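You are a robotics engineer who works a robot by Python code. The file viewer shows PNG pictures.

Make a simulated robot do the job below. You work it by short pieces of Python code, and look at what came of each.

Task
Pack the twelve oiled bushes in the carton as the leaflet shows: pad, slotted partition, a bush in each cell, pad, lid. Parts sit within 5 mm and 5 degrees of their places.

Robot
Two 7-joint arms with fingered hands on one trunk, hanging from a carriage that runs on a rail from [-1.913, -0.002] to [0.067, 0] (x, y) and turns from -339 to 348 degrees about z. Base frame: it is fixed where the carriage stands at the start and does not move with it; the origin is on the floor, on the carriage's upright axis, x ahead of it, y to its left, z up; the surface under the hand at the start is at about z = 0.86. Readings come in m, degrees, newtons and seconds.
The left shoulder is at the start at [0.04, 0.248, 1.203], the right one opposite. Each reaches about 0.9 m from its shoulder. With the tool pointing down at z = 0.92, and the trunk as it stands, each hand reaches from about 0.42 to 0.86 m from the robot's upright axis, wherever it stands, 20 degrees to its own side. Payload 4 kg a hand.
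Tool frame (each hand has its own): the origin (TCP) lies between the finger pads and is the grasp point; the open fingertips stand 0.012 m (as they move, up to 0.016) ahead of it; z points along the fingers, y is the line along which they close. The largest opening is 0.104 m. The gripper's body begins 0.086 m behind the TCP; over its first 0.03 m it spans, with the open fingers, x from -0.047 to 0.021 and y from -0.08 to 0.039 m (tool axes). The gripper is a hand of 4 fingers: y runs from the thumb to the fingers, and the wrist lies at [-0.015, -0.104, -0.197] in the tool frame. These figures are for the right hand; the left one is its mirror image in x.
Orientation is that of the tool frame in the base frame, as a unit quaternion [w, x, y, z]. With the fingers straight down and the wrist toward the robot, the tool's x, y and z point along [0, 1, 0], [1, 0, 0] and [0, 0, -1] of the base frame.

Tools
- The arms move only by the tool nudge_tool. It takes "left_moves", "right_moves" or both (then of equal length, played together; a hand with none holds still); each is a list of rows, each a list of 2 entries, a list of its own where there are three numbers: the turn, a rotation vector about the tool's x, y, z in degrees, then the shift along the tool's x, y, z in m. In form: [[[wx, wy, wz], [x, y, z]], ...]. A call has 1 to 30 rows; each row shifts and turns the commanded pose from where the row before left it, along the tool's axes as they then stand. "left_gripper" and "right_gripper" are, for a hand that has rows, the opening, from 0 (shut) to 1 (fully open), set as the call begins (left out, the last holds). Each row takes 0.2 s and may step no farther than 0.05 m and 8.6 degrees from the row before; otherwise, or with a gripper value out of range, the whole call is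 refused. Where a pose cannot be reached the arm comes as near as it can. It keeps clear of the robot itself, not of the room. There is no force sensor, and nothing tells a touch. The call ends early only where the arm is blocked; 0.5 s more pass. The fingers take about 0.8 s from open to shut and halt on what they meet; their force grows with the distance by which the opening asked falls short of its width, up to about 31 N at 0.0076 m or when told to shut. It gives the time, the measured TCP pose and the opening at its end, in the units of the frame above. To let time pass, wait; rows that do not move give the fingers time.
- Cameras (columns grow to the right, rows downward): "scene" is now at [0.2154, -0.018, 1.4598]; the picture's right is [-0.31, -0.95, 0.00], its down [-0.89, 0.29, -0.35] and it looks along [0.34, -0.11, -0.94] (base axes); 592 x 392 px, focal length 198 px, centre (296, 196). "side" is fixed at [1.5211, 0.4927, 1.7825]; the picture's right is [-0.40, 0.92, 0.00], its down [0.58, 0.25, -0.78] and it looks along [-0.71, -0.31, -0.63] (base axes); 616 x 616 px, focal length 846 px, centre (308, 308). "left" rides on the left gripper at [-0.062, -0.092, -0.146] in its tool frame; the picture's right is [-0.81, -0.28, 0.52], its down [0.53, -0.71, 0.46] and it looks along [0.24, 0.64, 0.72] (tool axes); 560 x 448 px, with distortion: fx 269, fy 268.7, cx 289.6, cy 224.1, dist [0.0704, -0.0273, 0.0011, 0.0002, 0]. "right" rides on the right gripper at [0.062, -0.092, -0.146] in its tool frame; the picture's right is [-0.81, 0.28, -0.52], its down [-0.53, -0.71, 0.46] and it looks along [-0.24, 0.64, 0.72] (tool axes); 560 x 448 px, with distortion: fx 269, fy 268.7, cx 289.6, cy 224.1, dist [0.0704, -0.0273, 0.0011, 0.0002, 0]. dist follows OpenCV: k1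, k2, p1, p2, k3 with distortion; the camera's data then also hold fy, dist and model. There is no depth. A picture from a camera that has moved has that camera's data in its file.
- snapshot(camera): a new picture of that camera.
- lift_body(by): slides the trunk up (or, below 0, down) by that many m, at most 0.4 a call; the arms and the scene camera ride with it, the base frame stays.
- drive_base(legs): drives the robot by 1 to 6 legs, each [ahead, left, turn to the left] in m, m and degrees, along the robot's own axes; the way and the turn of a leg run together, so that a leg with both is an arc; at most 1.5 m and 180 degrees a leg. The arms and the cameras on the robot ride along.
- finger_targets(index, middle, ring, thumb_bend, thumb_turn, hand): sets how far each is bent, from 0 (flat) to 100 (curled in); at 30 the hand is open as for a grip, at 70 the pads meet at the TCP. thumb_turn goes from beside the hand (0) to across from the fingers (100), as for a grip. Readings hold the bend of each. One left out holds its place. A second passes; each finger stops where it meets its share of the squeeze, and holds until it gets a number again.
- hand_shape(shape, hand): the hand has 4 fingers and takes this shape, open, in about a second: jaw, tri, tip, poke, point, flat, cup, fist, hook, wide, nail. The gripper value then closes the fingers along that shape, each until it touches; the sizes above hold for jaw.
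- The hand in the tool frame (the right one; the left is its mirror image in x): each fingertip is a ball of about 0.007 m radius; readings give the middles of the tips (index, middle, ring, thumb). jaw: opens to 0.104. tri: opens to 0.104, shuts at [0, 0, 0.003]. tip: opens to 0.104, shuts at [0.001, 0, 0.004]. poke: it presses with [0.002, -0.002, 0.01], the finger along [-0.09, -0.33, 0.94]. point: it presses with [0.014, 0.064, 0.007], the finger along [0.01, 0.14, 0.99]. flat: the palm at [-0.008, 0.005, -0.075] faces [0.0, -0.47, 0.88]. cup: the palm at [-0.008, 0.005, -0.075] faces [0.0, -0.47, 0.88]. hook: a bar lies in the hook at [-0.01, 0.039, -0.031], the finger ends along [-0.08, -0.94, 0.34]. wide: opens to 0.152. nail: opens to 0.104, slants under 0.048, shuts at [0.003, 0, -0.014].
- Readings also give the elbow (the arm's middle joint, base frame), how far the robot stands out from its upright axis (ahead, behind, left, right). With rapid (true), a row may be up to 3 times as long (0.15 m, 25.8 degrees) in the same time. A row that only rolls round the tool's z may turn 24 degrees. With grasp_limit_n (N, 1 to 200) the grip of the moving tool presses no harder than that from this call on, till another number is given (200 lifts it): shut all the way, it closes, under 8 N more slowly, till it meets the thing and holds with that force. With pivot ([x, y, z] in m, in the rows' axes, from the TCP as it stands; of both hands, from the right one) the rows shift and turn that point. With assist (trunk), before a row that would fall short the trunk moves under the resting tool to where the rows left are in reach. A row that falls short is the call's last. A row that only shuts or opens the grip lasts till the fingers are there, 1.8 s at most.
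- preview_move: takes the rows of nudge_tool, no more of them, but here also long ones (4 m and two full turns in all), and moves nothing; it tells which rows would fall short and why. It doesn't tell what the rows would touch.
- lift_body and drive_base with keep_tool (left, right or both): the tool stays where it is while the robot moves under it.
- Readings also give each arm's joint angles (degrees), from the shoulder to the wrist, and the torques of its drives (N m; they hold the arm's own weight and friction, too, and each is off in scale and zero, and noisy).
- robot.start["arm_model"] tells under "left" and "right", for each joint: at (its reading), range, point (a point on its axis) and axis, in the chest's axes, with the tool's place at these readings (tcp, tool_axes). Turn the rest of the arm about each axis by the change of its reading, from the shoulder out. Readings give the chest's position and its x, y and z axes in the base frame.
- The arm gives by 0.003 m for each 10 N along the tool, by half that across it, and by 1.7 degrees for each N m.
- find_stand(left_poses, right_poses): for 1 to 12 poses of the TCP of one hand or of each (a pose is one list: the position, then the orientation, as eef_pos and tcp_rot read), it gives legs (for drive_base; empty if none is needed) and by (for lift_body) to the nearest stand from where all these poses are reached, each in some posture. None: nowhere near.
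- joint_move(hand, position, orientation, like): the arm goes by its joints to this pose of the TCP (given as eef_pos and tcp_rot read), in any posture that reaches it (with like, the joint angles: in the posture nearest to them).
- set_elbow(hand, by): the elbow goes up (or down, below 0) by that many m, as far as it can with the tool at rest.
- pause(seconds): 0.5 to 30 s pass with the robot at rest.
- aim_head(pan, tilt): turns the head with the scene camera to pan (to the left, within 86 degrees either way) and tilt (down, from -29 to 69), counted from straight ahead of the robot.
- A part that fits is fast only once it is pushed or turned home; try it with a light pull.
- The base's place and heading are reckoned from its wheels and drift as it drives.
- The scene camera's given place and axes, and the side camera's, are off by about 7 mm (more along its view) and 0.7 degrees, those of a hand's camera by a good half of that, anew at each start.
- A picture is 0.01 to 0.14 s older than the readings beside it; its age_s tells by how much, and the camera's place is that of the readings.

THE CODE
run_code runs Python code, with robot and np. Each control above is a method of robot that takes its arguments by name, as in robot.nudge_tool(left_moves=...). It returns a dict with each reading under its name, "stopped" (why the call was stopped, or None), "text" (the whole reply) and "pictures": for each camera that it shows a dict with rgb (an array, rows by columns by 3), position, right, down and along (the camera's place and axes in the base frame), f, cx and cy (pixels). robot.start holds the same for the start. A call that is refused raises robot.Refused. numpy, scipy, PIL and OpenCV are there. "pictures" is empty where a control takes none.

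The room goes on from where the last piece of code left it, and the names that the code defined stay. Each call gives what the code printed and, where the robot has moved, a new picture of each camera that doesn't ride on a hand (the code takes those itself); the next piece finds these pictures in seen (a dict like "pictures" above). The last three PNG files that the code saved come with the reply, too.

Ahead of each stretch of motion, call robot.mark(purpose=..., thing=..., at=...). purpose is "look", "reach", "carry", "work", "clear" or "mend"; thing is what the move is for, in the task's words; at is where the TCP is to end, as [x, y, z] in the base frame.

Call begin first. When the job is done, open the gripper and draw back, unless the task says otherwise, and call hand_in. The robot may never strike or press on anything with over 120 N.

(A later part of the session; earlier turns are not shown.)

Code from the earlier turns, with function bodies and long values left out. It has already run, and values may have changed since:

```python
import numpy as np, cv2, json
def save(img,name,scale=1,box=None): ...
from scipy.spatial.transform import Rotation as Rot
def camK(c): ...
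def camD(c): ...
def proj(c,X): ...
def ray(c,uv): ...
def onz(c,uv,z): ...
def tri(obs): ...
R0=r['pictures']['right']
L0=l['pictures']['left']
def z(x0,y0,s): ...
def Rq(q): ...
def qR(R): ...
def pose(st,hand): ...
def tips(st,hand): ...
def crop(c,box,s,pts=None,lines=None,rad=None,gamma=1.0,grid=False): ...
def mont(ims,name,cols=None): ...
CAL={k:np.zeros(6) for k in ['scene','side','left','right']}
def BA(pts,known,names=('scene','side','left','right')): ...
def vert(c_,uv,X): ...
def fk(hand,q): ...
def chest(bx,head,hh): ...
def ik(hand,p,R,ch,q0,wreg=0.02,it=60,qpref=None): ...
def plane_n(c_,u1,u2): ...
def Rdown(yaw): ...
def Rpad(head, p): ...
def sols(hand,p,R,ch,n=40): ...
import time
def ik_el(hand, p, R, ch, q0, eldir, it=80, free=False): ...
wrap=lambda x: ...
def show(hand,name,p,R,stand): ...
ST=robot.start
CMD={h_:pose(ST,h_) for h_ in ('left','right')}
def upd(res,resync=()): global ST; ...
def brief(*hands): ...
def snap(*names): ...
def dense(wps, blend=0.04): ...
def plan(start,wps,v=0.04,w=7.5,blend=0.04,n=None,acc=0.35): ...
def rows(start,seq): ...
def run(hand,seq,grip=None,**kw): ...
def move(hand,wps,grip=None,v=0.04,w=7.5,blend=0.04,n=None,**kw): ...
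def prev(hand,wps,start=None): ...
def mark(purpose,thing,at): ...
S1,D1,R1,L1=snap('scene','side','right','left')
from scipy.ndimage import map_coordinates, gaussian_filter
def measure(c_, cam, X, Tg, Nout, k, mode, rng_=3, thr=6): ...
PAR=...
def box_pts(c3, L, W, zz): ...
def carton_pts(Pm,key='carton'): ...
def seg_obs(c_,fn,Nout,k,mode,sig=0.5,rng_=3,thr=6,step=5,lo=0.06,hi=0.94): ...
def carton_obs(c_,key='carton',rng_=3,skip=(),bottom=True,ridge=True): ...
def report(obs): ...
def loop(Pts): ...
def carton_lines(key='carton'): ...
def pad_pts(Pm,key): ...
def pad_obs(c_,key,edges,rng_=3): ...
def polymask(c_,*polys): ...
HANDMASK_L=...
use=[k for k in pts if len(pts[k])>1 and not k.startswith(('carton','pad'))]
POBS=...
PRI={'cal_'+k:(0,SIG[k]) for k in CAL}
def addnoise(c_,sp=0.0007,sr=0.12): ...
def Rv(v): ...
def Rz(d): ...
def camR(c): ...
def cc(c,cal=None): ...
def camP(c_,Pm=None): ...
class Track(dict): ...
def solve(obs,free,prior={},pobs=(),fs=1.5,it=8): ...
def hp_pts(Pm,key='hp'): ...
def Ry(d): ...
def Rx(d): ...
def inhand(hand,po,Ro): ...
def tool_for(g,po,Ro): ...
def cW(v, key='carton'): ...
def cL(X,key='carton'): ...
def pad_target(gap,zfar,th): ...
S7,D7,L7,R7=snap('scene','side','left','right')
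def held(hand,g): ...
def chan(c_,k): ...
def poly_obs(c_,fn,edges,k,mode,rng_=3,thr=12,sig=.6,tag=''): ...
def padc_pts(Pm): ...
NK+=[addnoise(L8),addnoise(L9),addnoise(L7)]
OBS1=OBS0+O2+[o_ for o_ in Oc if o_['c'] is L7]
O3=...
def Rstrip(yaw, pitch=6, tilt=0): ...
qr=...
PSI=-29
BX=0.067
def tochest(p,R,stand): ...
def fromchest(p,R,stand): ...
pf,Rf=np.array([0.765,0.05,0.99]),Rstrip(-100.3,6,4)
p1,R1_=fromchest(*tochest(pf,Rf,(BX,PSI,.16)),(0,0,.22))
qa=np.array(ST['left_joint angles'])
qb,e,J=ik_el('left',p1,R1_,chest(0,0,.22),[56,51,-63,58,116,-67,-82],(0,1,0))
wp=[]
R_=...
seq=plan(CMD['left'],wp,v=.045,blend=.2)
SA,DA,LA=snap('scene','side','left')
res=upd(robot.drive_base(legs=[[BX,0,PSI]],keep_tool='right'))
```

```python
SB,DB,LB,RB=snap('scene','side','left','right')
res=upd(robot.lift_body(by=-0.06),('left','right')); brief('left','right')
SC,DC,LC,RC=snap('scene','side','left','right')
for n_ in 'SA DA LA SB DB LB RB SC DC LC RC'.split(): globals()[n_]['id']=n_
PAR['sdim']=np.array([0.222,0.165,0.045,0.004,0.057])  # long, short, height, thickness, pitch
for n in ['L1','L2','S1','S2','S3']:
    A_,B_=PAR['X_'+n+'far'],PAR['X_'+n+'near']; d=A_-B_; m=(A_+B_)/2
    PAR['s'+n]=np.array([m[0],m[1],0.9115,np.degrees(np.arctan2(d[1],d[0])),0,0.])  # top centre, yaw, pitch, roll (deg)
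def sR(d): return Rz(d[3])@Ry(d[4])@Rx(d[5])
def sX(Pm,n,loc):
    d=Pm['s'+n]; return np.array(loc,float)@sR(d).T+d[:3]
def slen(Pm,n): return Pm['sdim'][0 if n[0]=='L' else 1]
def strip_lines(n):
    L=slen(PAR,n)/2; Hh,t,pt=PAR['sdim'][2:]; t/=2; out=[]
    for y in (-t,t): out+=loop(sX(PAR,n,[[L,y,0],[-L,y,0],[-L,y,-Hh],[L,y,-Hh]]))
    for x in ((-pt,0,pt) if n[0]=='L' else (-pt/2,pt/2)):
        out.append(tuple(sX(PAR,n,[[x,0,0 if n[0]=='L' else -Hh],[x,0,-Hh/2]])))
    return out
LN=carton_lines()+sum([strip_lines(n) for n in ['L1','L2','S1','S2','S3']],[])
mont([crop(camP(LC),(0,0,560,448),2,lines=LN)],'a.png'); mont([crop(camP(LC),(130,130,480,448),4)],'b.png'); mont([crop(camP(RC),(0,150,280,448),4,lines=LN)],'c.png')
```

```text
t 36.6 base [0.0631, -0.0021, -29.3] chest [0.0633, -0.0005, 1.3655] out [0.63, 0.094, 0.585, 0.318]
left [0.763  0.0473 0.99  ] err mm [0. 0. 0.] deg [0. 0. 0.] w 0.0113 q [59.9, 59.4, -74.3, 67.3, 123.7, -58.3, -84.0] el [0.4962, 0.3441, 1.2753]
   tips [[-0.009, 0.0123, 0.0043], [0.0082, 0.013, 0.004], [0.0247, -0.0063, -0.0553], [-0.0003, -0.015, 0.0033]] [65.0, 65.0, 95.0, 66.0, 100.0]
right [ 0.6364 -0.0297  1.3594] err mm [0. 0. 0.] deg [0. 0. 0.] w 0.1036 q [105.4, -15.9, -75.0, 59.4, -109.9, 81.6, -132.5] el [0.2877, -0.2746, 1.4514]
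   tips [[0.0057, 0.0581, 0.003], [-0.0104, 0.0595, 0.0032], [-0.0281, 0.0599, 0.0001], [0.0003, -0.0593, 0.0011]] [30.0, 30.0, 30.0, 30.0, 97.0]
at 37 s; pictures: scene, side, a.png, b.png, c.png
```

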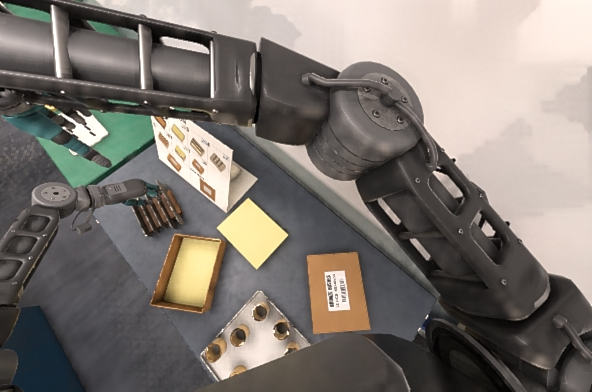

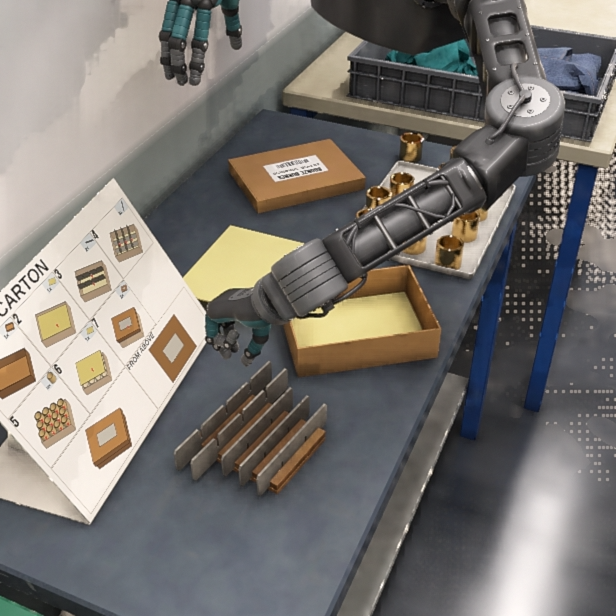

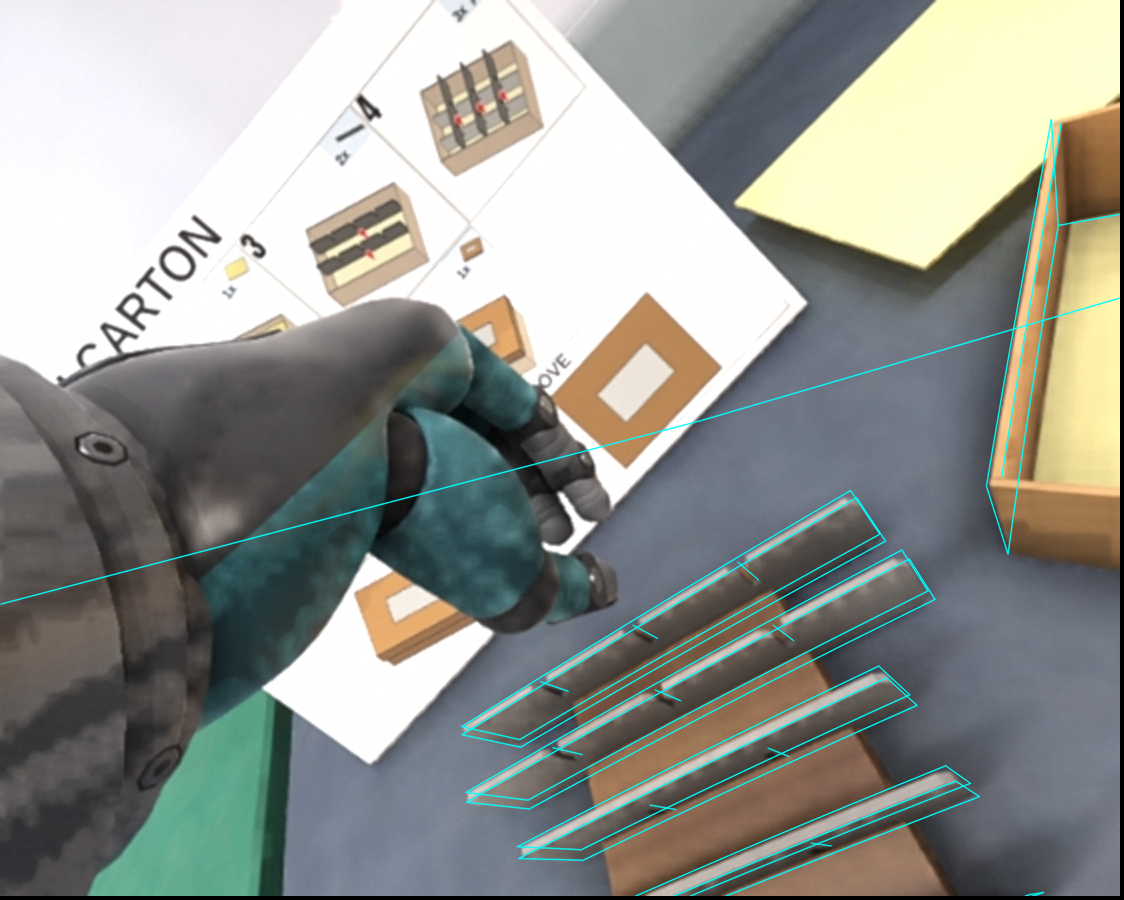

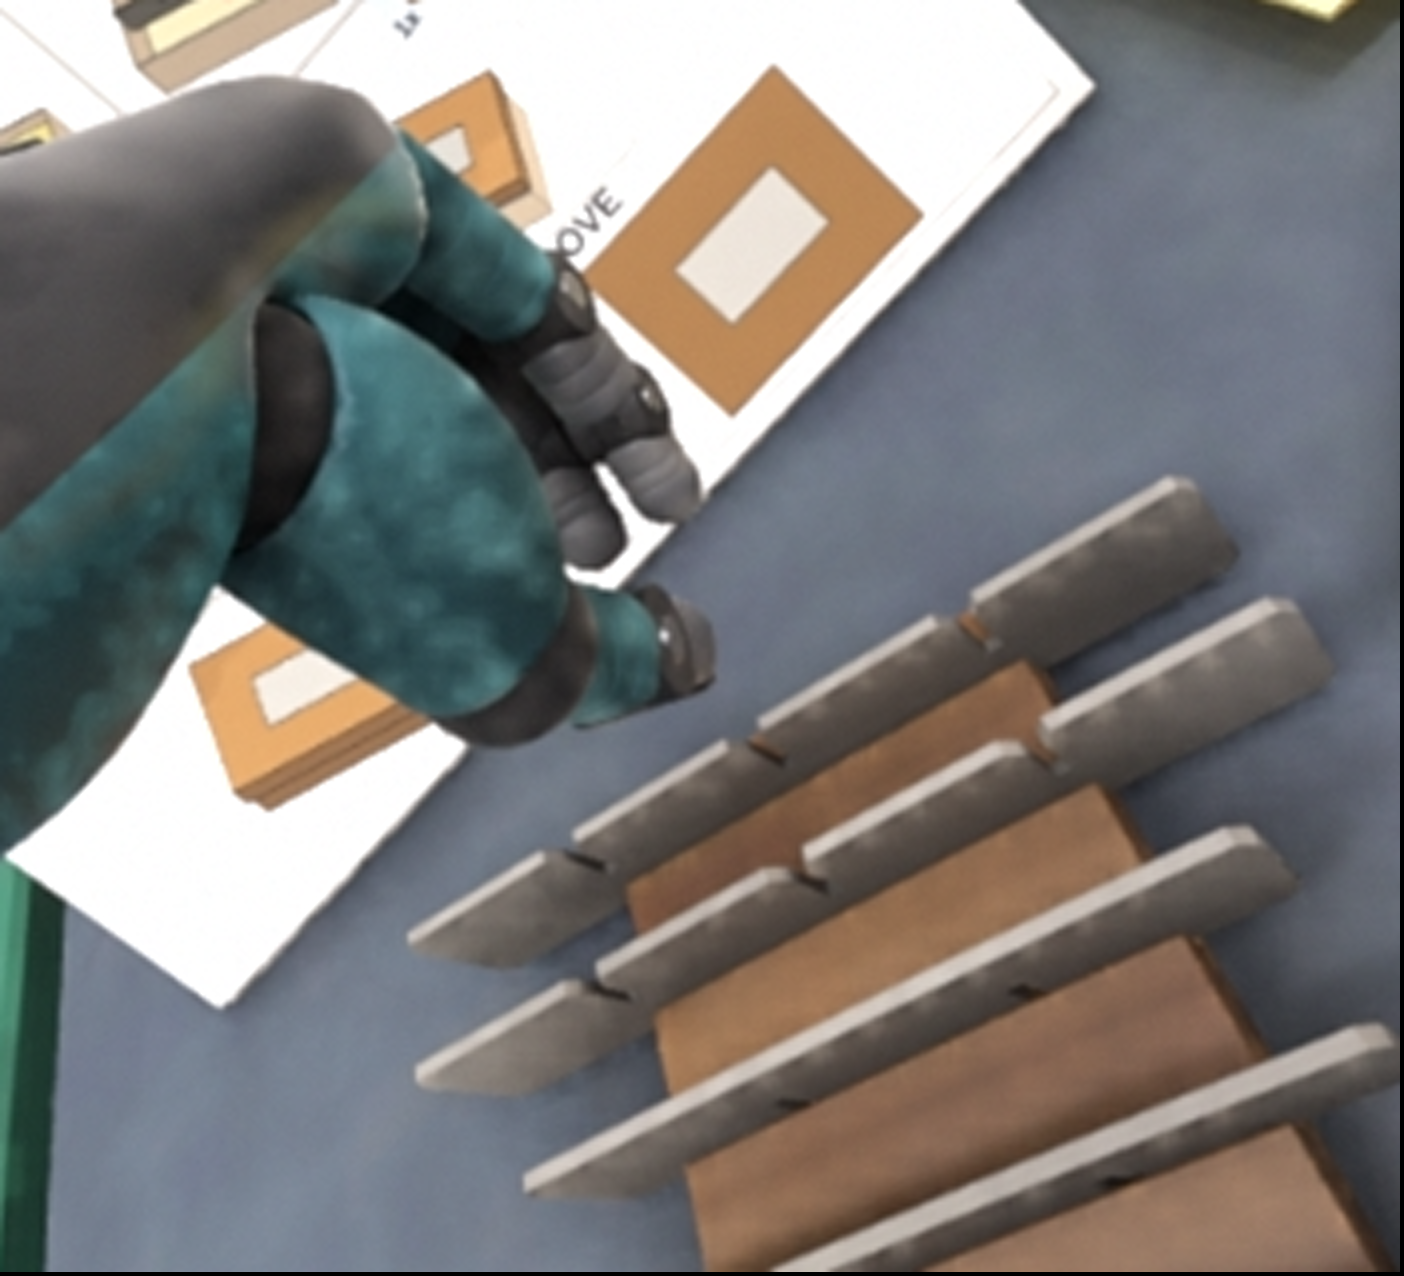

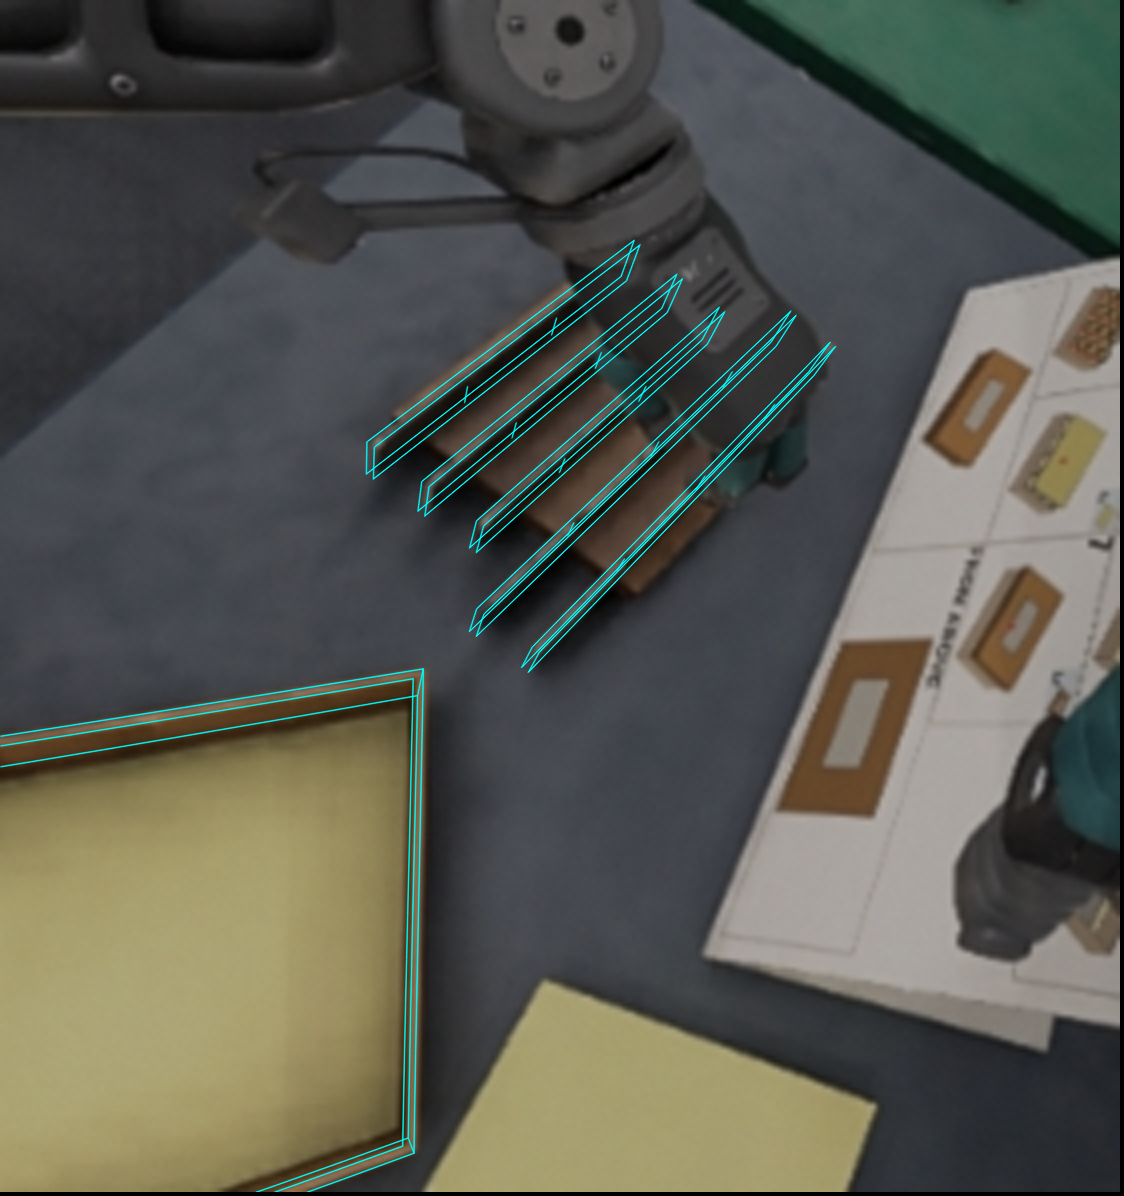

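```python
from scipy.ndimage import gaussian_filter1d as g1
OCC=lambda:[]
def seg_dist(P0,P1,A,B):
    # min distance between segments P0(N)->P1(single) and A-B
    s=np.linspace(0,1,12)[:,None]; C=A+s*(B-A); d=P1-P0; dd=(d*d).sum(1)
    t=np.clip(((C[None]-P0[:,None])*d[:,None]).sum(2)/dd[:,None],0,1)
    return np.linalg.norm(P0[:,None]+t[...,None]*d[:,None]-C[None],axis=2).min(1)
def capsules(st,hand):
    p,R=pose(st,hand); sx=1 if hand=='left' else -1; Tt=lambda v:p+R@(np.array(v)*[sx,1,1])
    wr=Tt([0.015,-0.104,-0.197]); el=np.array(st[hand+'_elbow']); sh=np.array(st['chest position'])+np.array(st['chest axes']).T@[0.04,0.248*sx,0]
    tp=tips(st,hand)
    out=[(sh,el,.075),(el,wr,.06),(wr,Tt([0.01,-0.06,-0.14]),.05),(Tt([0.01,-0.06,-0.14]),Tt([0.01,0.02,-0.08]),.04),(Tt([-0.062,-0.092,-0.146]),Tt([-0.062,-0.11,-0.17]),.028),(Tt([-0.005,-0.036,-0.06]),tp[3],.013)]
    for i in range(3):
        pip=Tt([(-.014,.008,.028)[i],max((R.T@(tp[i]-p))[1]+.02,.028),-.033]); out+=[(Tt([(-.016,.008,.03)[i],.03,-.08]),pip,.012),(pip,tp[i],.012)]
    return out
def visible(c_,cam,X,own=None):
    ok=np.ones(len(X),bool); C=cam['position']
    for name,kind,*g in OCC():
        if name==own: continue
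        if kind=='box':
            ctr,R,hs=g; o_=(X-ctr)@R; d=(C-X)@R; d=np.where(np.abs(d)<1e-9,1e-9,d)
            t1=(-hs-o_)/d; t2=(hs-o_)/d; tn=np.minimum(t1,t2).max(1); tf=np.maximum(t1,t2).min(1)
            ok&=~((tn<tf)&(tf>0.004/np.linalg.norm(C-X,axis=1))&(tn<1))
        else:
            ctr,r_,z0,z1=g; d=C-X; ta=np.clip((z0-X[:,2])/d[:,2],0.003/np.linalg.norm(d,axis=1),1); tb=np.clip((z1-X[:,2])/d[:,2],0,1)
            t=np.clip(((ctr[:2]-X[:,:2])*d[:,:2]).sum(1)/(d[:,:2]**2).sum(1),ta,np.maximum(ta,tb))
            ok&=~((tb>ta)&(np.linalg.norm(X[:,:2]+t[:,None]*d[:,:2]-ctr[:2],axis=1)<r_))
    if 'st' in c_:
        for hd_ in ('left','right'):
            if hd_==c_['name']: continue
            for A,B,r_ in capsules(c_['st'],hd_): ok&=seg_dist(X,C,A,B)>r_
    return ok
def measure(c_,cam,X,Tg,Nout,k,mode,rng_=3,thr=6,own=None):
    Y=(X-cam['position'])@camR(cam).T; ok=(Y[:,2]>0.03)&(np.hypot(Y[:,0],Y[:,1])<2*np.abs(Y[:,2]))
    uv=proj(cam,X); t=proj(cam,X+1e-4*Tg)-uv; t/=np.linalg.norm(t,axis=1)[:,None]+1e-12; n=np.c_[-t[:,1],t[:,0]]
    if Nout is not None: n*=np.where(((proj(cam,X+1e-4*Nout)-uv)*n).sum(1)>=0,1,-1)[:,None]
    H,W=c_['rgb'].shape[:2]; ok&=(uv[:,0]>rng_+3)&(uv[:,0]<W-rng_-4)&(uv[:,1]>rng_+3)&(uv[:,1]<H-rng_-4)
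    if 'mask' in c_:
        ii=np.clip(np.round(uv).astype(int),0,[W-1,H-1]); ok&=~c_['mask'][ii[:,1],ii[:,0]]
    ok&=visible(c_,cam,X,own)
    s=np.arange(-rng_-3,rng_+3.01,0.25)
    def prof(kk):
        pr=0
        for o_ in (-1.5,-.5,.5,1.5):
            Q=uv[:,None]+s[None,:,None]*n[:,None]+o_*t[:,None]
            pr=pr+map_coordinates(chan(c_,kk),[Q[...,1],Q[...,0]],order=1,mode='nearest')/4
        return pr
    if k=='col':
        gs=[g1(prof(kk),2,axis=1,order=1)*4 for kk in ('g','rb')]; g=np.sqrt(gs[0]**2+gs[1]**2)
    elif abs(mode)==2: g=-np.sign(mode)*g1(prof(k),4,axis=1,order=2)*16
    else:
        g=-g1(prof(k),2,axis=1,order=1)*4; g=np.abs(g) if mode==0 else g*mode
    g=g[:,12:-12]; s=s[12:-12]; j=np.argmax(g,1); ok&=(j>0)&(j<len(s)-1); j=np.clip(j,1,len(s)-2); I=np.arange(len(X))
    y0,y1,y2=g[I,j-1],g[I,j],g[I,j+1]; d=s[j]+0.25*0.5*(y0-y2)/np.minimum(y0-2*y1+y2,-1e-9); ok&=y1>thr
    return ok,uv+d[:,None]*n,n,d
def seg_obs(c_,fn,Nout,k,mode,sig=0.5,rng_=3,thr=6,step=5,lo=0.06,hi=0.94,own=None,tag=None,keep=None):
    cam=camP(c_,PAR); A,B=fn(PAR); uv=proj(cam,[A,B]); m=int(np.clip(np.linalg.norm(uv[0]-uv[1])/step,3,40)); u=np.linspace(lo,hi,m)[:,None]
    X=A+u*(B-A); ok,q_,n,d=measure(c_,cam,X,np.tile(B-A,(m,1))/np.linalg.norm(B-A),None if Nout is None else np.tile(Nout,(m,1)),k,mode,rng_,thr,own)
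    if keep is not None: ok&=keep(u[:,0])
    if ok.sum()<2: return []
    u=u[ok]
    def f(Pm): A,B=fn(Pm); return A+u*(B-A)
    return [dict(c=c_,f=f,uv=q_[ok],n=n[ok],sig=sig*max(1,np.sqrt(ok.sum()/6)),d=d[ok],tag=tag)]
def strip_box(n,grow=0.0005):
    d=PAR['s'+n]; Hh,t=PAR['sdim'][2:4]; return (n,'box',sX(PAR,n,[0,0,-Hh/2]),sR(d),np.array([slen(PAR,n)/2,t/2,Hh/2])+grow)
def wall_boxes(key='carton'):
    L,W,Hh,t=PAR['cdim']; zc=PAR['zt'][0]+Hh/2; R=Rz(PAR[key][2])
    return [('w%d'%i,'box',cW([x,y,zc],key),R,np.array([hx,hy,Hh/2])) for i,(x,y,hx,hy) in enumerate([(0,(W-t)/2,L/2,t/2),(-(L-t)/2,0,t/2,W/2),(0,-(W-t)/2,L/2,t/2),((L-t)/2,0,t/2,W/2)])]
STR=['L1','L2','S1','S2','S3']
RACK=('rack','box',np.array([0.7985,0.094,0.871]),Rz(-10.4),np.array([0.061,0.076,0.0095]))
OCC=lambda:[strip_box(n) for n in STR]+wall_boxes()+[RACK]
def strip_obs(c_,n,rng_=3,parts='tfbes'):
    cam=camP(c_); d=PAR['s'+n]; R=sR(d); cl=(cam['position']-d[:3])@R; sy=np.sign(cl[1]); L=slen(PAR,n)/2; Hh,t,pt=PAR['sdim'][2:]
    tpx=np.linalg.norm(np.diff(proj(cam,sX(PAR,n,[[0,-t/2,0],[0,t/2,0]])),axis=0)); hpx=Hh*abs(cl[1])/np.linalg.norm(cl)**2*cam['f']
    slots=np.array((-1,0,1) if n[0]=='L' else (-.5,.5)); ch=0.007
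    away=lambda u:np.abs((2*u[:,None]-1)*(L-ch)-slots*pt).min(1)>0.008
    def ln(y,zz): return lambda Pm:sX(Pm,n,[[-slen(Pm,n)/2+ch,y*Pm['sdim'][3]/2,-zz*Pm['sdim'][2]],[slen(Pm,n)/2-ch,y*Pm['sdim'][3]/2,-zz*Pm['sdim'][2]]])
    out=[]; kt=away if n[0]=='L' else None; kb=away if n[0]=='S' else None; kw=dict(own=n,lo=.01,hi=.99)
    if 't' in parts:
        if tpx<3.2: out+=seg_obs(c_,ln(0,0),None,'b',2,rng_=rng_,thr=3,tag=n+' ridge',keep=kt,**kw)
        else:
            out+=seg_obs(c_,ln(sy,0),R[:,1]*sy,'g',1,rng_=rng_,tag=n+' topnear',keep=kt,**kw)
            if 'f' in parts: out+=seg_obs(c_,ln(-sy,0),None,'col',0,rng_=min(rng_,2),tag=n+' topfar',keep=kt,**kw)
    if 'b' in parts and hpx>6: out+=seg_obs(c_,ln(sy,1),None,'col',0,rng_=rng_,thr=4,tag=n+' bot',keep=kb,sig=.7,**kw)
    if 'e' in parts and hpx>8:
        for sx in (-1,1):
            y=-sy if cl[0]*sx>L else sy
            out+=seg_obs(c_,lambda Pm,sx=sx,y=y:sX(Pm,n,[[sx*slen(Pm,n)/2,y*Pm['sdim'][3]/2,-0.007],[sx*slen(Pm,n)/2,y*Pm['sdim'][3]/2,0.007-Pm['sdim'][2]]]),None,'col',0,rng_=rng_,thr=4,step=3,own=n,tag=n+' end%d'%sx,sig=.7)
    return out
def dots(im,c_,box,s,obs):
    for o_ in obs:
        if o_['c'] is c_:
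            for uv in o_['uv']: cv2.circle(im,(int(((uv[0]-box[0]+.5)*s-.5)*16),int(((uv[1]-box[1]+.5)*s-.5)*16)),20,(255,0,255),-1,cv2.LINE_AA,4)
    return im
def view(c_,box,s,lines=None,obs=(),**k): return dots(crop(camP(c_),box,s,lines=lines,**k),c_,box,s,obs)
PAR['g1']=np.zeros(6); PRI['g1']=(0,np.array([.004,.004,.0007,.001,.001,.01]))
for c_ in (SB,LB,RB,SC,LC,RC): c_['grp']='g1'
for c_ in (LA,LB,LC): polymask(c_,HANDMASK_L)
HANDMASK_R=[(560,170),(440,160),(380,148),(345,155),(285,200),(290,240),(280,300),(232,370),(240,398),(300,385),(390,330),(470,400),(490,448),(560,448)]
for c_ in (RB,RC): polymask(c_,HANDMASK_R)
NKB=[addnoise(c_) for c_ in (LA,LB,LC,RB,RC)]+[addnoise(c_,.0005,.05) for c_ in (SB,SC)]
PRI['sdim']=(np.array([.222,.165,.045,.004,.057]),np.array([.004,.004,.003,.001,.001]))
for n in STR: PRI['s'+n]=(PAR['s'+n].copy(),np.array([.003,.003,.002,1,.15,1.5]))
_co=carton_obs
def carton_obs(c_,key='carton',rng_=3,skip=(),bottom=True,ridge=True):
    cam=camP(c_,PAR); top,bot,mid,inn=carton_pts(PAR,key); out=[]
    for i in range(4):
        j=(i+1)%4; nrm=np.cross(top[j]-top[i],[0,0,1]); nrm/=np.linalg.norm(nrm); vis=(cam['position']-top[i])@nrm
        if i in skip: continue
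        kw=dict(rng_=rng_,own='w%d'%i)
        if vis<0: out+=seg_obs(c_,lambda Pm,i=i,j=j:carton_pts(Pm,key)[0][[i,j]],nrm,'rb',1,tag='carton top%d'%i,**kw)
        elif bottom: out+=seg_obs(c_,lambda Pm,i=i,j=j:carton_pts(Pm,key)[1][[i,j]],nrm,'rb',1,sig=1.0,tag='carton bot%d'%i,**kw)
        if ridge: out+=seg_obs(c_,lambda Pm,i=i,j=j:carton_pts(Pm,key)[2][[i,j]],nrm,'g',2,sig=.6,thr=3,tag='carton ridge%d'%i,**kw)
    return out
use2=[k for k in use if k[0] not in 'LS']
POBS2=[p_ for p_ in POBS if not(callable(p_[1]) and p_[1].__defaults__[0][0] in 'LS')]
OBS2=OBS1+O3
t0=time.time()
for rg in (3,2):
    O4=sum([carton_obs(c_,rng_=rg) for c_ in (LB,LC,RB,RC,SB,SC)],[])+sum([pad_obs(c_,'pad2',[0,1,2,3],rg) for c_ in (SB,SC)],[])+pad_obs(LC,'pad2',[2,3],rg)+pad_obs(LB,'pad2',[2,3],rg)+pad_obs(RC,'pad2',[0,3],rg)
    O5=sum([strip_obs(c_,n,rg) for c_ in (LB,LC,D1,L0,R0,L7,L1) for n in STR],[])
    sd=solve(OBS2+O4+O5,['cal_'+k for k in CAL]+['carton','cdim','zt','pad1','pad2','pdim','padc','g1','sdim']+['s'+n for n in STR]+NK+NKB+['X_'+k for k in use2],PRI,POBS2)
print(time.time()-t0)
for k in ['carton','cdim','zt','pad2','pdim','padc','g1','sdim']+['s'+n for n in STR]: print(k,PAR[k],sd[k])
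for k in CAL: print(k,CAL[k][:3]*1000,np.degrees(CAL[k][3:]),sd['cal_'+k][:3]*1000)
for k in NKB: print(PAR[k][:3]*1000,np.degrees(PAR[k][3:]))
LN=sum([strip_lines(n) for n in STR],[])
mont([view(LC,(220,230,500,448),5,None,O5)],'a.png'); mont([view(D1,(165,350,340,505),7,LN,O5)],'b.png')
```

```text
24.324640035629272
carton [  0.5128   0.1307 -54.3907] [0.0004 0.0003 0.0792]
cdim [0.2314 0.1745 0.0604 0.0033] [0.0003 0.0002 0.0003 0.0001]
zt [0.8625] [0.0005]
pad2 [ 0.4592 -0.1087  0.2987  0.8919] [0.0006 0.0005 0.1416 0.0005]
pdim [0.2218 0.1647] [0.0005 0.0003]
padc [ 0.0006 -0.001  -0.0413  0.8674] [0.0005 0.0003 0.2157 0.0006]
g1 [-0.0002  0.      0.      0.0005 -0.0003  0.0003] [0.0006 0.0006 0.0005 0.0009 0.0009 0.0014]
sdim [0.2219 0.165  0.0424 0.0031 0.057 ] [0.0005 0.0006 0.0007 0.0001 0.001 ]
sL1 [  0.7882   0.0353   0.9118 -10.355   -0.018    0.0102] [0.0005 0.0005 0.0006 0.1102 0.1288 0.4798]
sL2 [  0.7934   0.0649   0.912  -10.2384  -0.0591  -0.5206] [0.0005 0.0005 0.0006 0.1033 0.1326 0.3974]
sS1 [  0.7989   0.0942   0.9115 -10.2654  -0.0256  -0.2929] [0.0006 0.0005 0.0006 0.105  0.1417 0.3307]
sS2 [  0.8044   0.1236   0.9114 -10.2772  -0.0127  -0.1759] [0.001  0.0005 0.0007 0.1241 0.1454 1.2999]
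sS3 [  0.8092   0.1533   0.9113 -10.3038  -0.0241  -0.3126] [0.0009 0.0005 0.0007 0.176  0.1447 0.7025]
scene [  5.4732   2.8247 -16.017 ] [-0.294   0.3907 -0.1007] [1.6959 1.6703 1.0723]
side [ 5.0222 -2.9404 -9.9032] [0.2761 0.5957 0.1087] [2.2015 1.8732 1.6706]
left [ 1.4458  2.7248 -7.4165] [-0.2278  0.1147  0.1351] [0.4986 0.3655 0.5676]
right [ 2.3322 -3.5676 -5.0715] [0.0564 0.0047 0.2707] [1.2133 1.1421 1.1159]
[0. 0. 0.] [0. 0. 0.]
[-0.1556 -0.1277 -0.0031] [-0.0184  0.0263  0.0679]
[ 0.018  -0.2277  0.1172] [0.023  0.0166 0.0225]
[0.0742 0.2042 0.0244] [ 0.0727 -0.0243 -0.0333]
[-0.1164  0.2049 -0.0777] [0.0622 0.0329 0.0047]
[ 0.016  -0.0038 -0.0199] [ 0.0043 -0.0072 -0.0037]
[ 0.0724 -0.0232 -0.0025] [ 0.0024 -0.0164 -0.0071]
at 37 s; pictures: a.png, b.png
```

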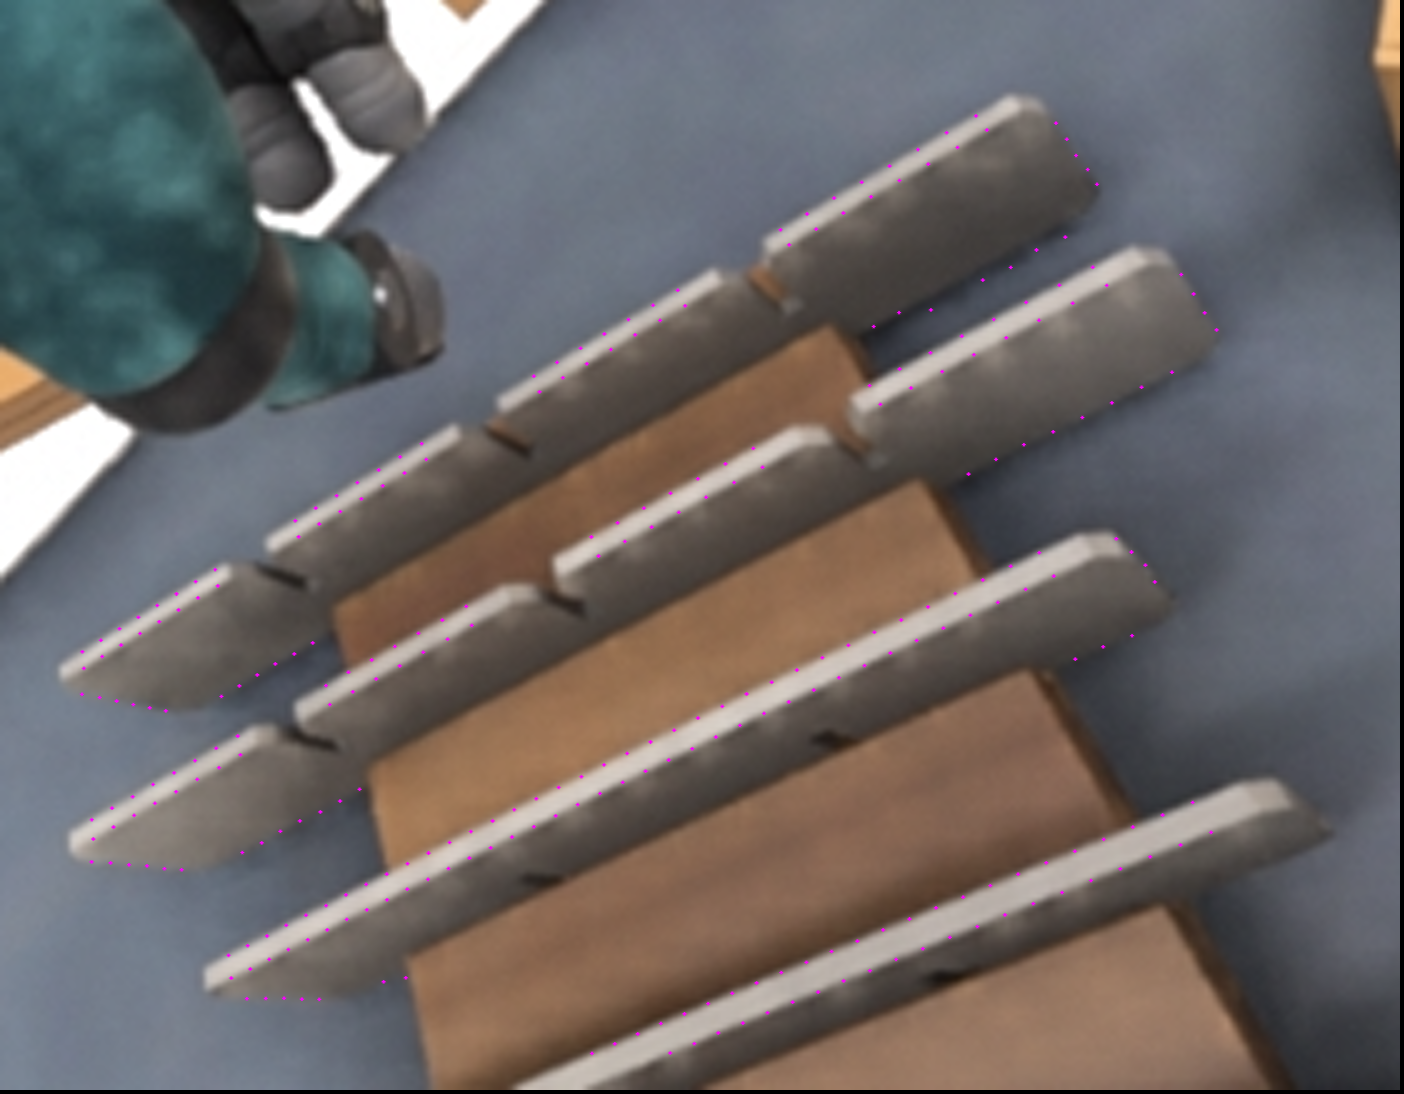

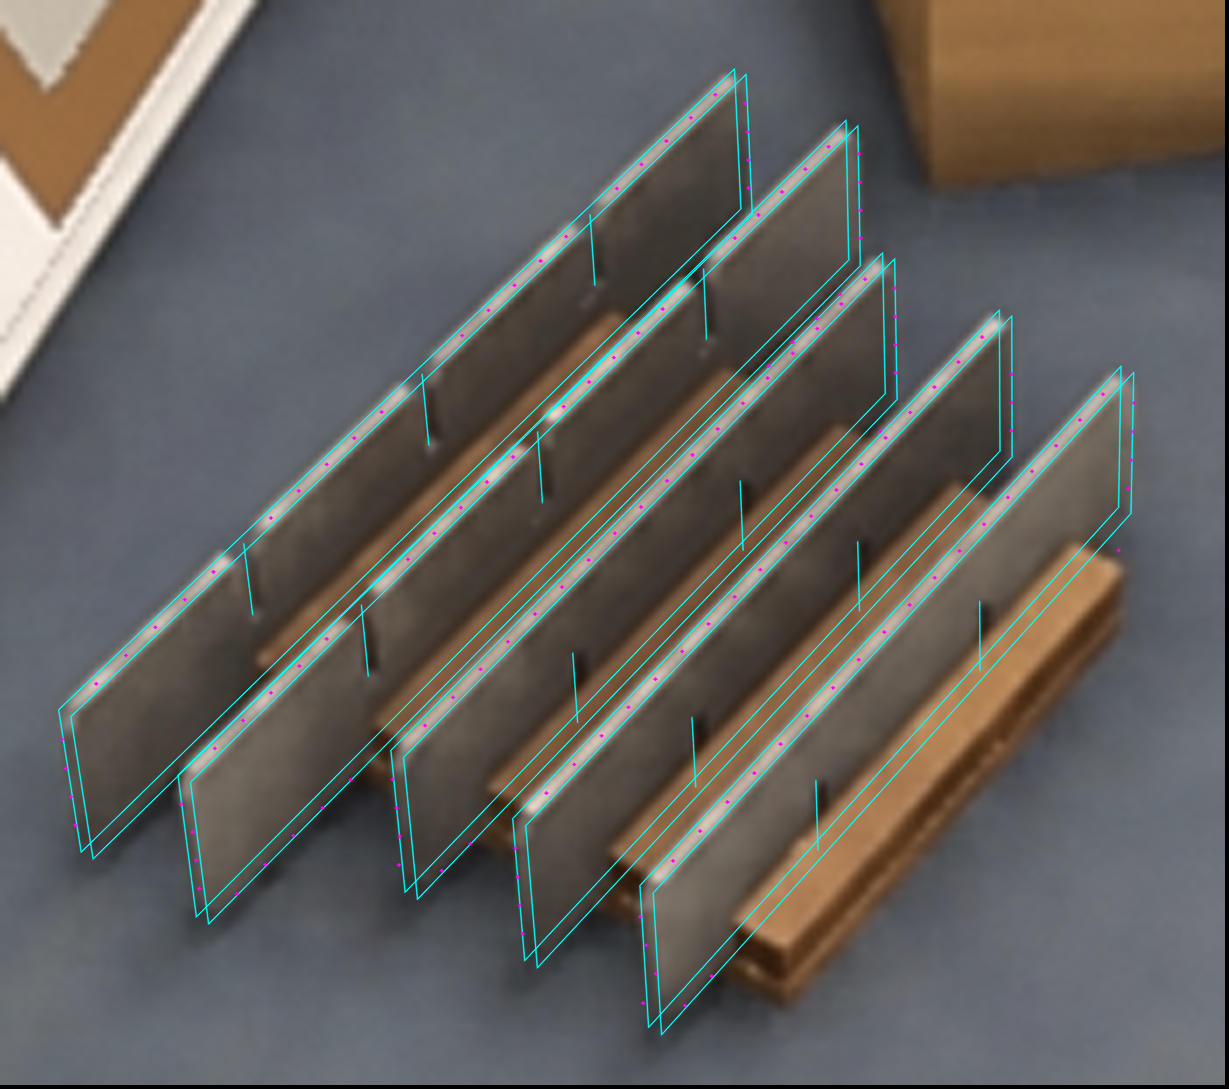

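```python
def trim(hand,k=0.35):
    p,R=pose(ST,hand); pc,Rc_=CMD[hand]; CMD[hand]=(pc+k*(p-pc),Rv(k*Rot.from_matrix(R@Rc_.T).as_rotvec())@Rc_)
def strip_grasp(n,along,tilt,depth=0.009,pitch=6):
    d=PAR['s'+n]; R=Rstrip(d[3]-90,pitch,tilt); return sX(PAR,n,[along,0,-depth])-R@[0,0.0001,0.0035],R
pg,Rg=strip_grasp('L1',-0.018,4); print(pg)
print(prev('left',[(pg+[0,0,.03],Rg),(pg,Rg)]))
mark('reach','first long partition strip',pg)
move('left',[(pg+[0,0,.03],Rg),(pg,Rg)],grip=0.085,v=[0.025,0.012],blend=0.015); brief('left')
DD,LD=snap('side','left')
def shot(*names,grp=None):
    out=snap(*names); out=out if isinstance(out,list) else [out]
    for c_ in out:
        c_['id']=c_['name'][:2]+'%.0f'%ST['time']
        if c_['name']!='side': c_['grp']=grp or GRP; addnoise(c_,*((.0005,.05) if c_['name']=='scene' else (.0006,.1)))
        if c_['name']=='left': polymask(c_,HANDMASK_L)
        if c_['name']=='right': polymask(c_,HANDMASK_R)
    return out if len(out)>1 else out[0]
GRP='g1'
LD=shot('left')
mont([view(LD,(140,130,500,400),4,strip_lines('L1')+strip_lines('L2'),pts=tips(ST,'left'),rad=.007)],'a.png'); mont([view(DD,(165,330,340,505),6,pts=tips(ST,'left'),rad=.007,gamma=.7)],'b.png')
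```

```text
[0.7703 0.0391 0.9062]
every row is in reach
left fingertips at the last pose, as now bent (base frame): [[0.758, 0.028, 0.902], [0.775, 0.025, 0.903], [0.792, 0.048, 0.961], [0.772, 0.054, 0.901]]
t 38.3 base [0.0631, -0.0021, -29.3] chest [0.0632, -0.0005, 1.3655] out [0.639, 0.094, 0.56, 0.318]
left [0.7681 0.0396 0.9058] err mm [-2.2  0.5 -0.4] deg [ 0.38  0.07 -0.12] w 0.0073 q [53.3, 49.0, -71.6, 51.8, 124.8, -57.4, -94.3] el [0.502, 0.2989, 1.2334]
   tips [[-0.0093, 0.011, 0.0039], [0.0079, 0.0116, 0.0045], [0.0247, -0.0063, -0.0553], [0.0004, -0.0117, 0.0026]] [67.0, 66.0, 95.0, 67.0, 100.0]
at 38 s; pictures: scene, side, a.png, b.png
```

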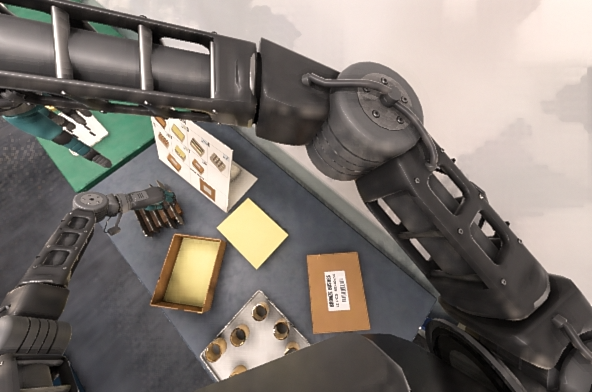

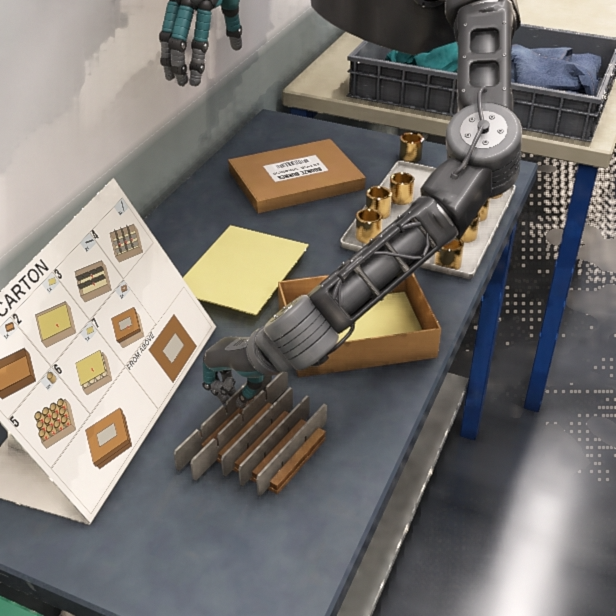

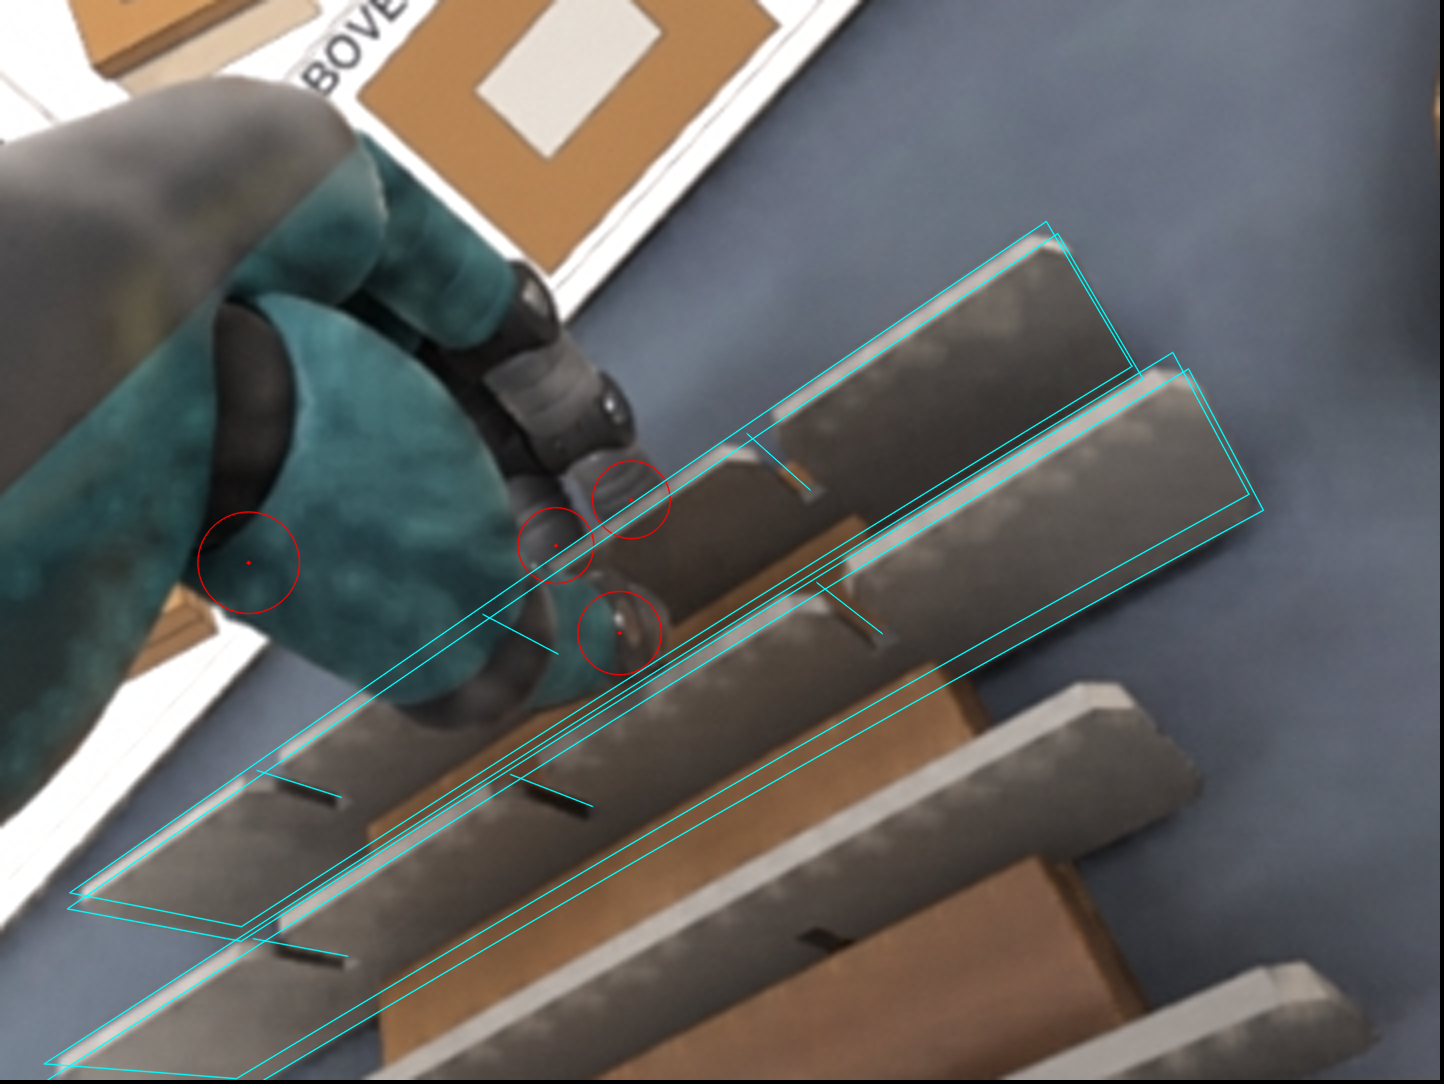

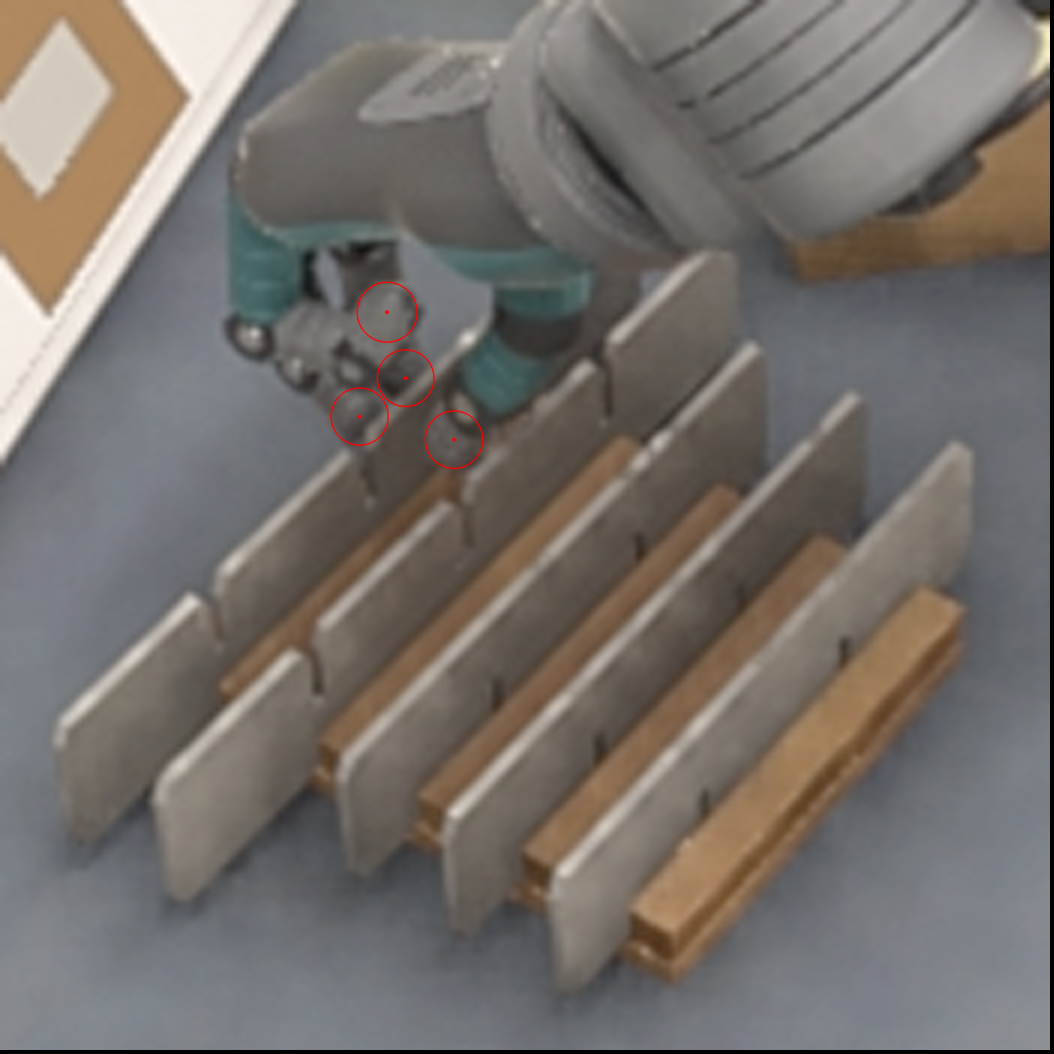

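```python
trim('left')
run('left',[CMD['left']],grip=0.0,grasp_limit_n=7); brief('left')
LE=shot('left')
def fit_strip(n,imgs,pri=(.004,.004,.004,3,3,8),rgs=(5,3,2),extra=lambda rg:[],free=(),parts='tfbes',verbose=True):
    pr=dict(PRI); pr['s'+n]=(PAR['s'+n].copy(),np.array(pri))
    for rg in rgs:
        O=sum([strip_obs(c_,n,rg if c_['name']=='left' else min(rg,3),parts) for c_ in imgs],[])+extra(rg)
        sd=solve(O,['s'+n]+list(free),pr)
    if verbose: report(O); print(n,PAR['s'+n],sd['s'+n])
    return O
def strip_in_hand(n,st=None):
    p,R=pose(st or ST,'left'); d=PAR['s'+n]; return R.T@(d[:3]-p),R.T@sR(d)
def set_strip(n,g,st=None):
    p,R=pose(st or ST,'left'); PAR['s'+n]=np.r_[p+R@g[0],Rot.from_matrix(R@g[1]).as_euler('ZYX',degrees=True)]
O=fit_strip('L1',[LE]); G=strip_in_hand('L1')
p_,R_=CMD['left']; pl=p_+[-0.01,0.005,0.08]
mark('carry','first long partition strip',pl)
move('left',[(p_+[0,0,0.045],R_),(pl,R_)],v=[0.014,0.025],blend=0.015); brief('left')
DF,LF,RF=shot('side','left','right')
set_strip('L1',G); print(PAR['sL1']); O=fit_strip('L1',[LF,DF])
mont([view(LF,(140,130,500,400),4,strip_lines('L1'),O)],'a.png'); mont([view(DF,(150,280,340,505),5,strip_lines('L1'),O,gamma=.7)],'b.png')
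```

```text
t 39.4 base [0.0631, -0.0021, -29.3] chest [0.0631, -0.0005, 1.3655] out [0.639, 0.094, 0.56, 0.318]
left [0.7681 0.0397 0.9058] err mm [-1.5  0.5 -0.3] deg [ 0.25  0.05 -0.08] w 0.0 q [53.3, 49.0, -71.7, 51.9, 124.7, -57.4, -94.3] el [0.502, 0.2989, 1.2334]
   tips [[-0.0079, 0.0066, 0.0046], [0.0082, 0.0062, 0.0043], [0.0254, -0.007, -0.0596], [0.0001, -0.0062, 0.0032]] [70.0, 70.0, 98.0, 70.0, 100.0]
le39 L1 topnear 16 med -0.04 mad 0.02
le39 L1 topfar 16 med -0.04 mad 0.03
le39 L1 end-1 9 med 0.00 mad 0.07
le39 L1 end1 9 med -0.01 mad 0.03
L1 [ 0.7881  0.0357  0.9121 -9.6101 -0.2383 -0.7146] [0.0009 0.0011 0.0014 0.7524 0.8501 1.4749]
t 41.2 base [0.063, -0.0021, -29.3] chest [0.0639, 0.0001, 1.3663] out [0.629, 0.094, 0.583, 0.318]
left [0.7588 0.0448 0.9855] err mm [-0.8  0.6 -0.6] deg [0.02 0.08 0.14] w 0.0 q [58.1, 58.9, -72.4, 67.5, 122.8, -58.1, -83.8] el [0.4953, 0.3428, 1.2721]
   tips [[-0.0089, 0.0062, 0.0039], [0.0082, 0.0062, 0.0043], [0.0253, -0.004, -0.0654], [0.0001, -0.0062, 0.0032]] [70.0, 70.0, 100.0, 70.0, 100.0]
[ 0.7788  0.0409  0.9918 -9.388  -0.2443 -0.9513]
le41 L1 topnear 17 med -0.18 mad 0.11
le41 L1 topfar 16 med 0.08 mad 0.08
le41 L1 bot 27 med 0.22 mad 0.07
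le41 L1 end-1 9 med 0.15 mad 0.07
le41 L1 end1 9 med -0.23 mad 0.16
si41 L1 ridge 11 med -0.77 mad 0.03
si41 L1 bot 25 med -0.77 mad 0.12
si41 L1 end1 4 med -0.45 mad 0.06
L1 [  0.7804   0.0417   0.993  -10.5262   0.3788  -1.4892] [0.0006 0.0008 0.001  0.4327 0.507  0.473 ]
at 41 s; pictures: scene, side, a.png, b.png
```

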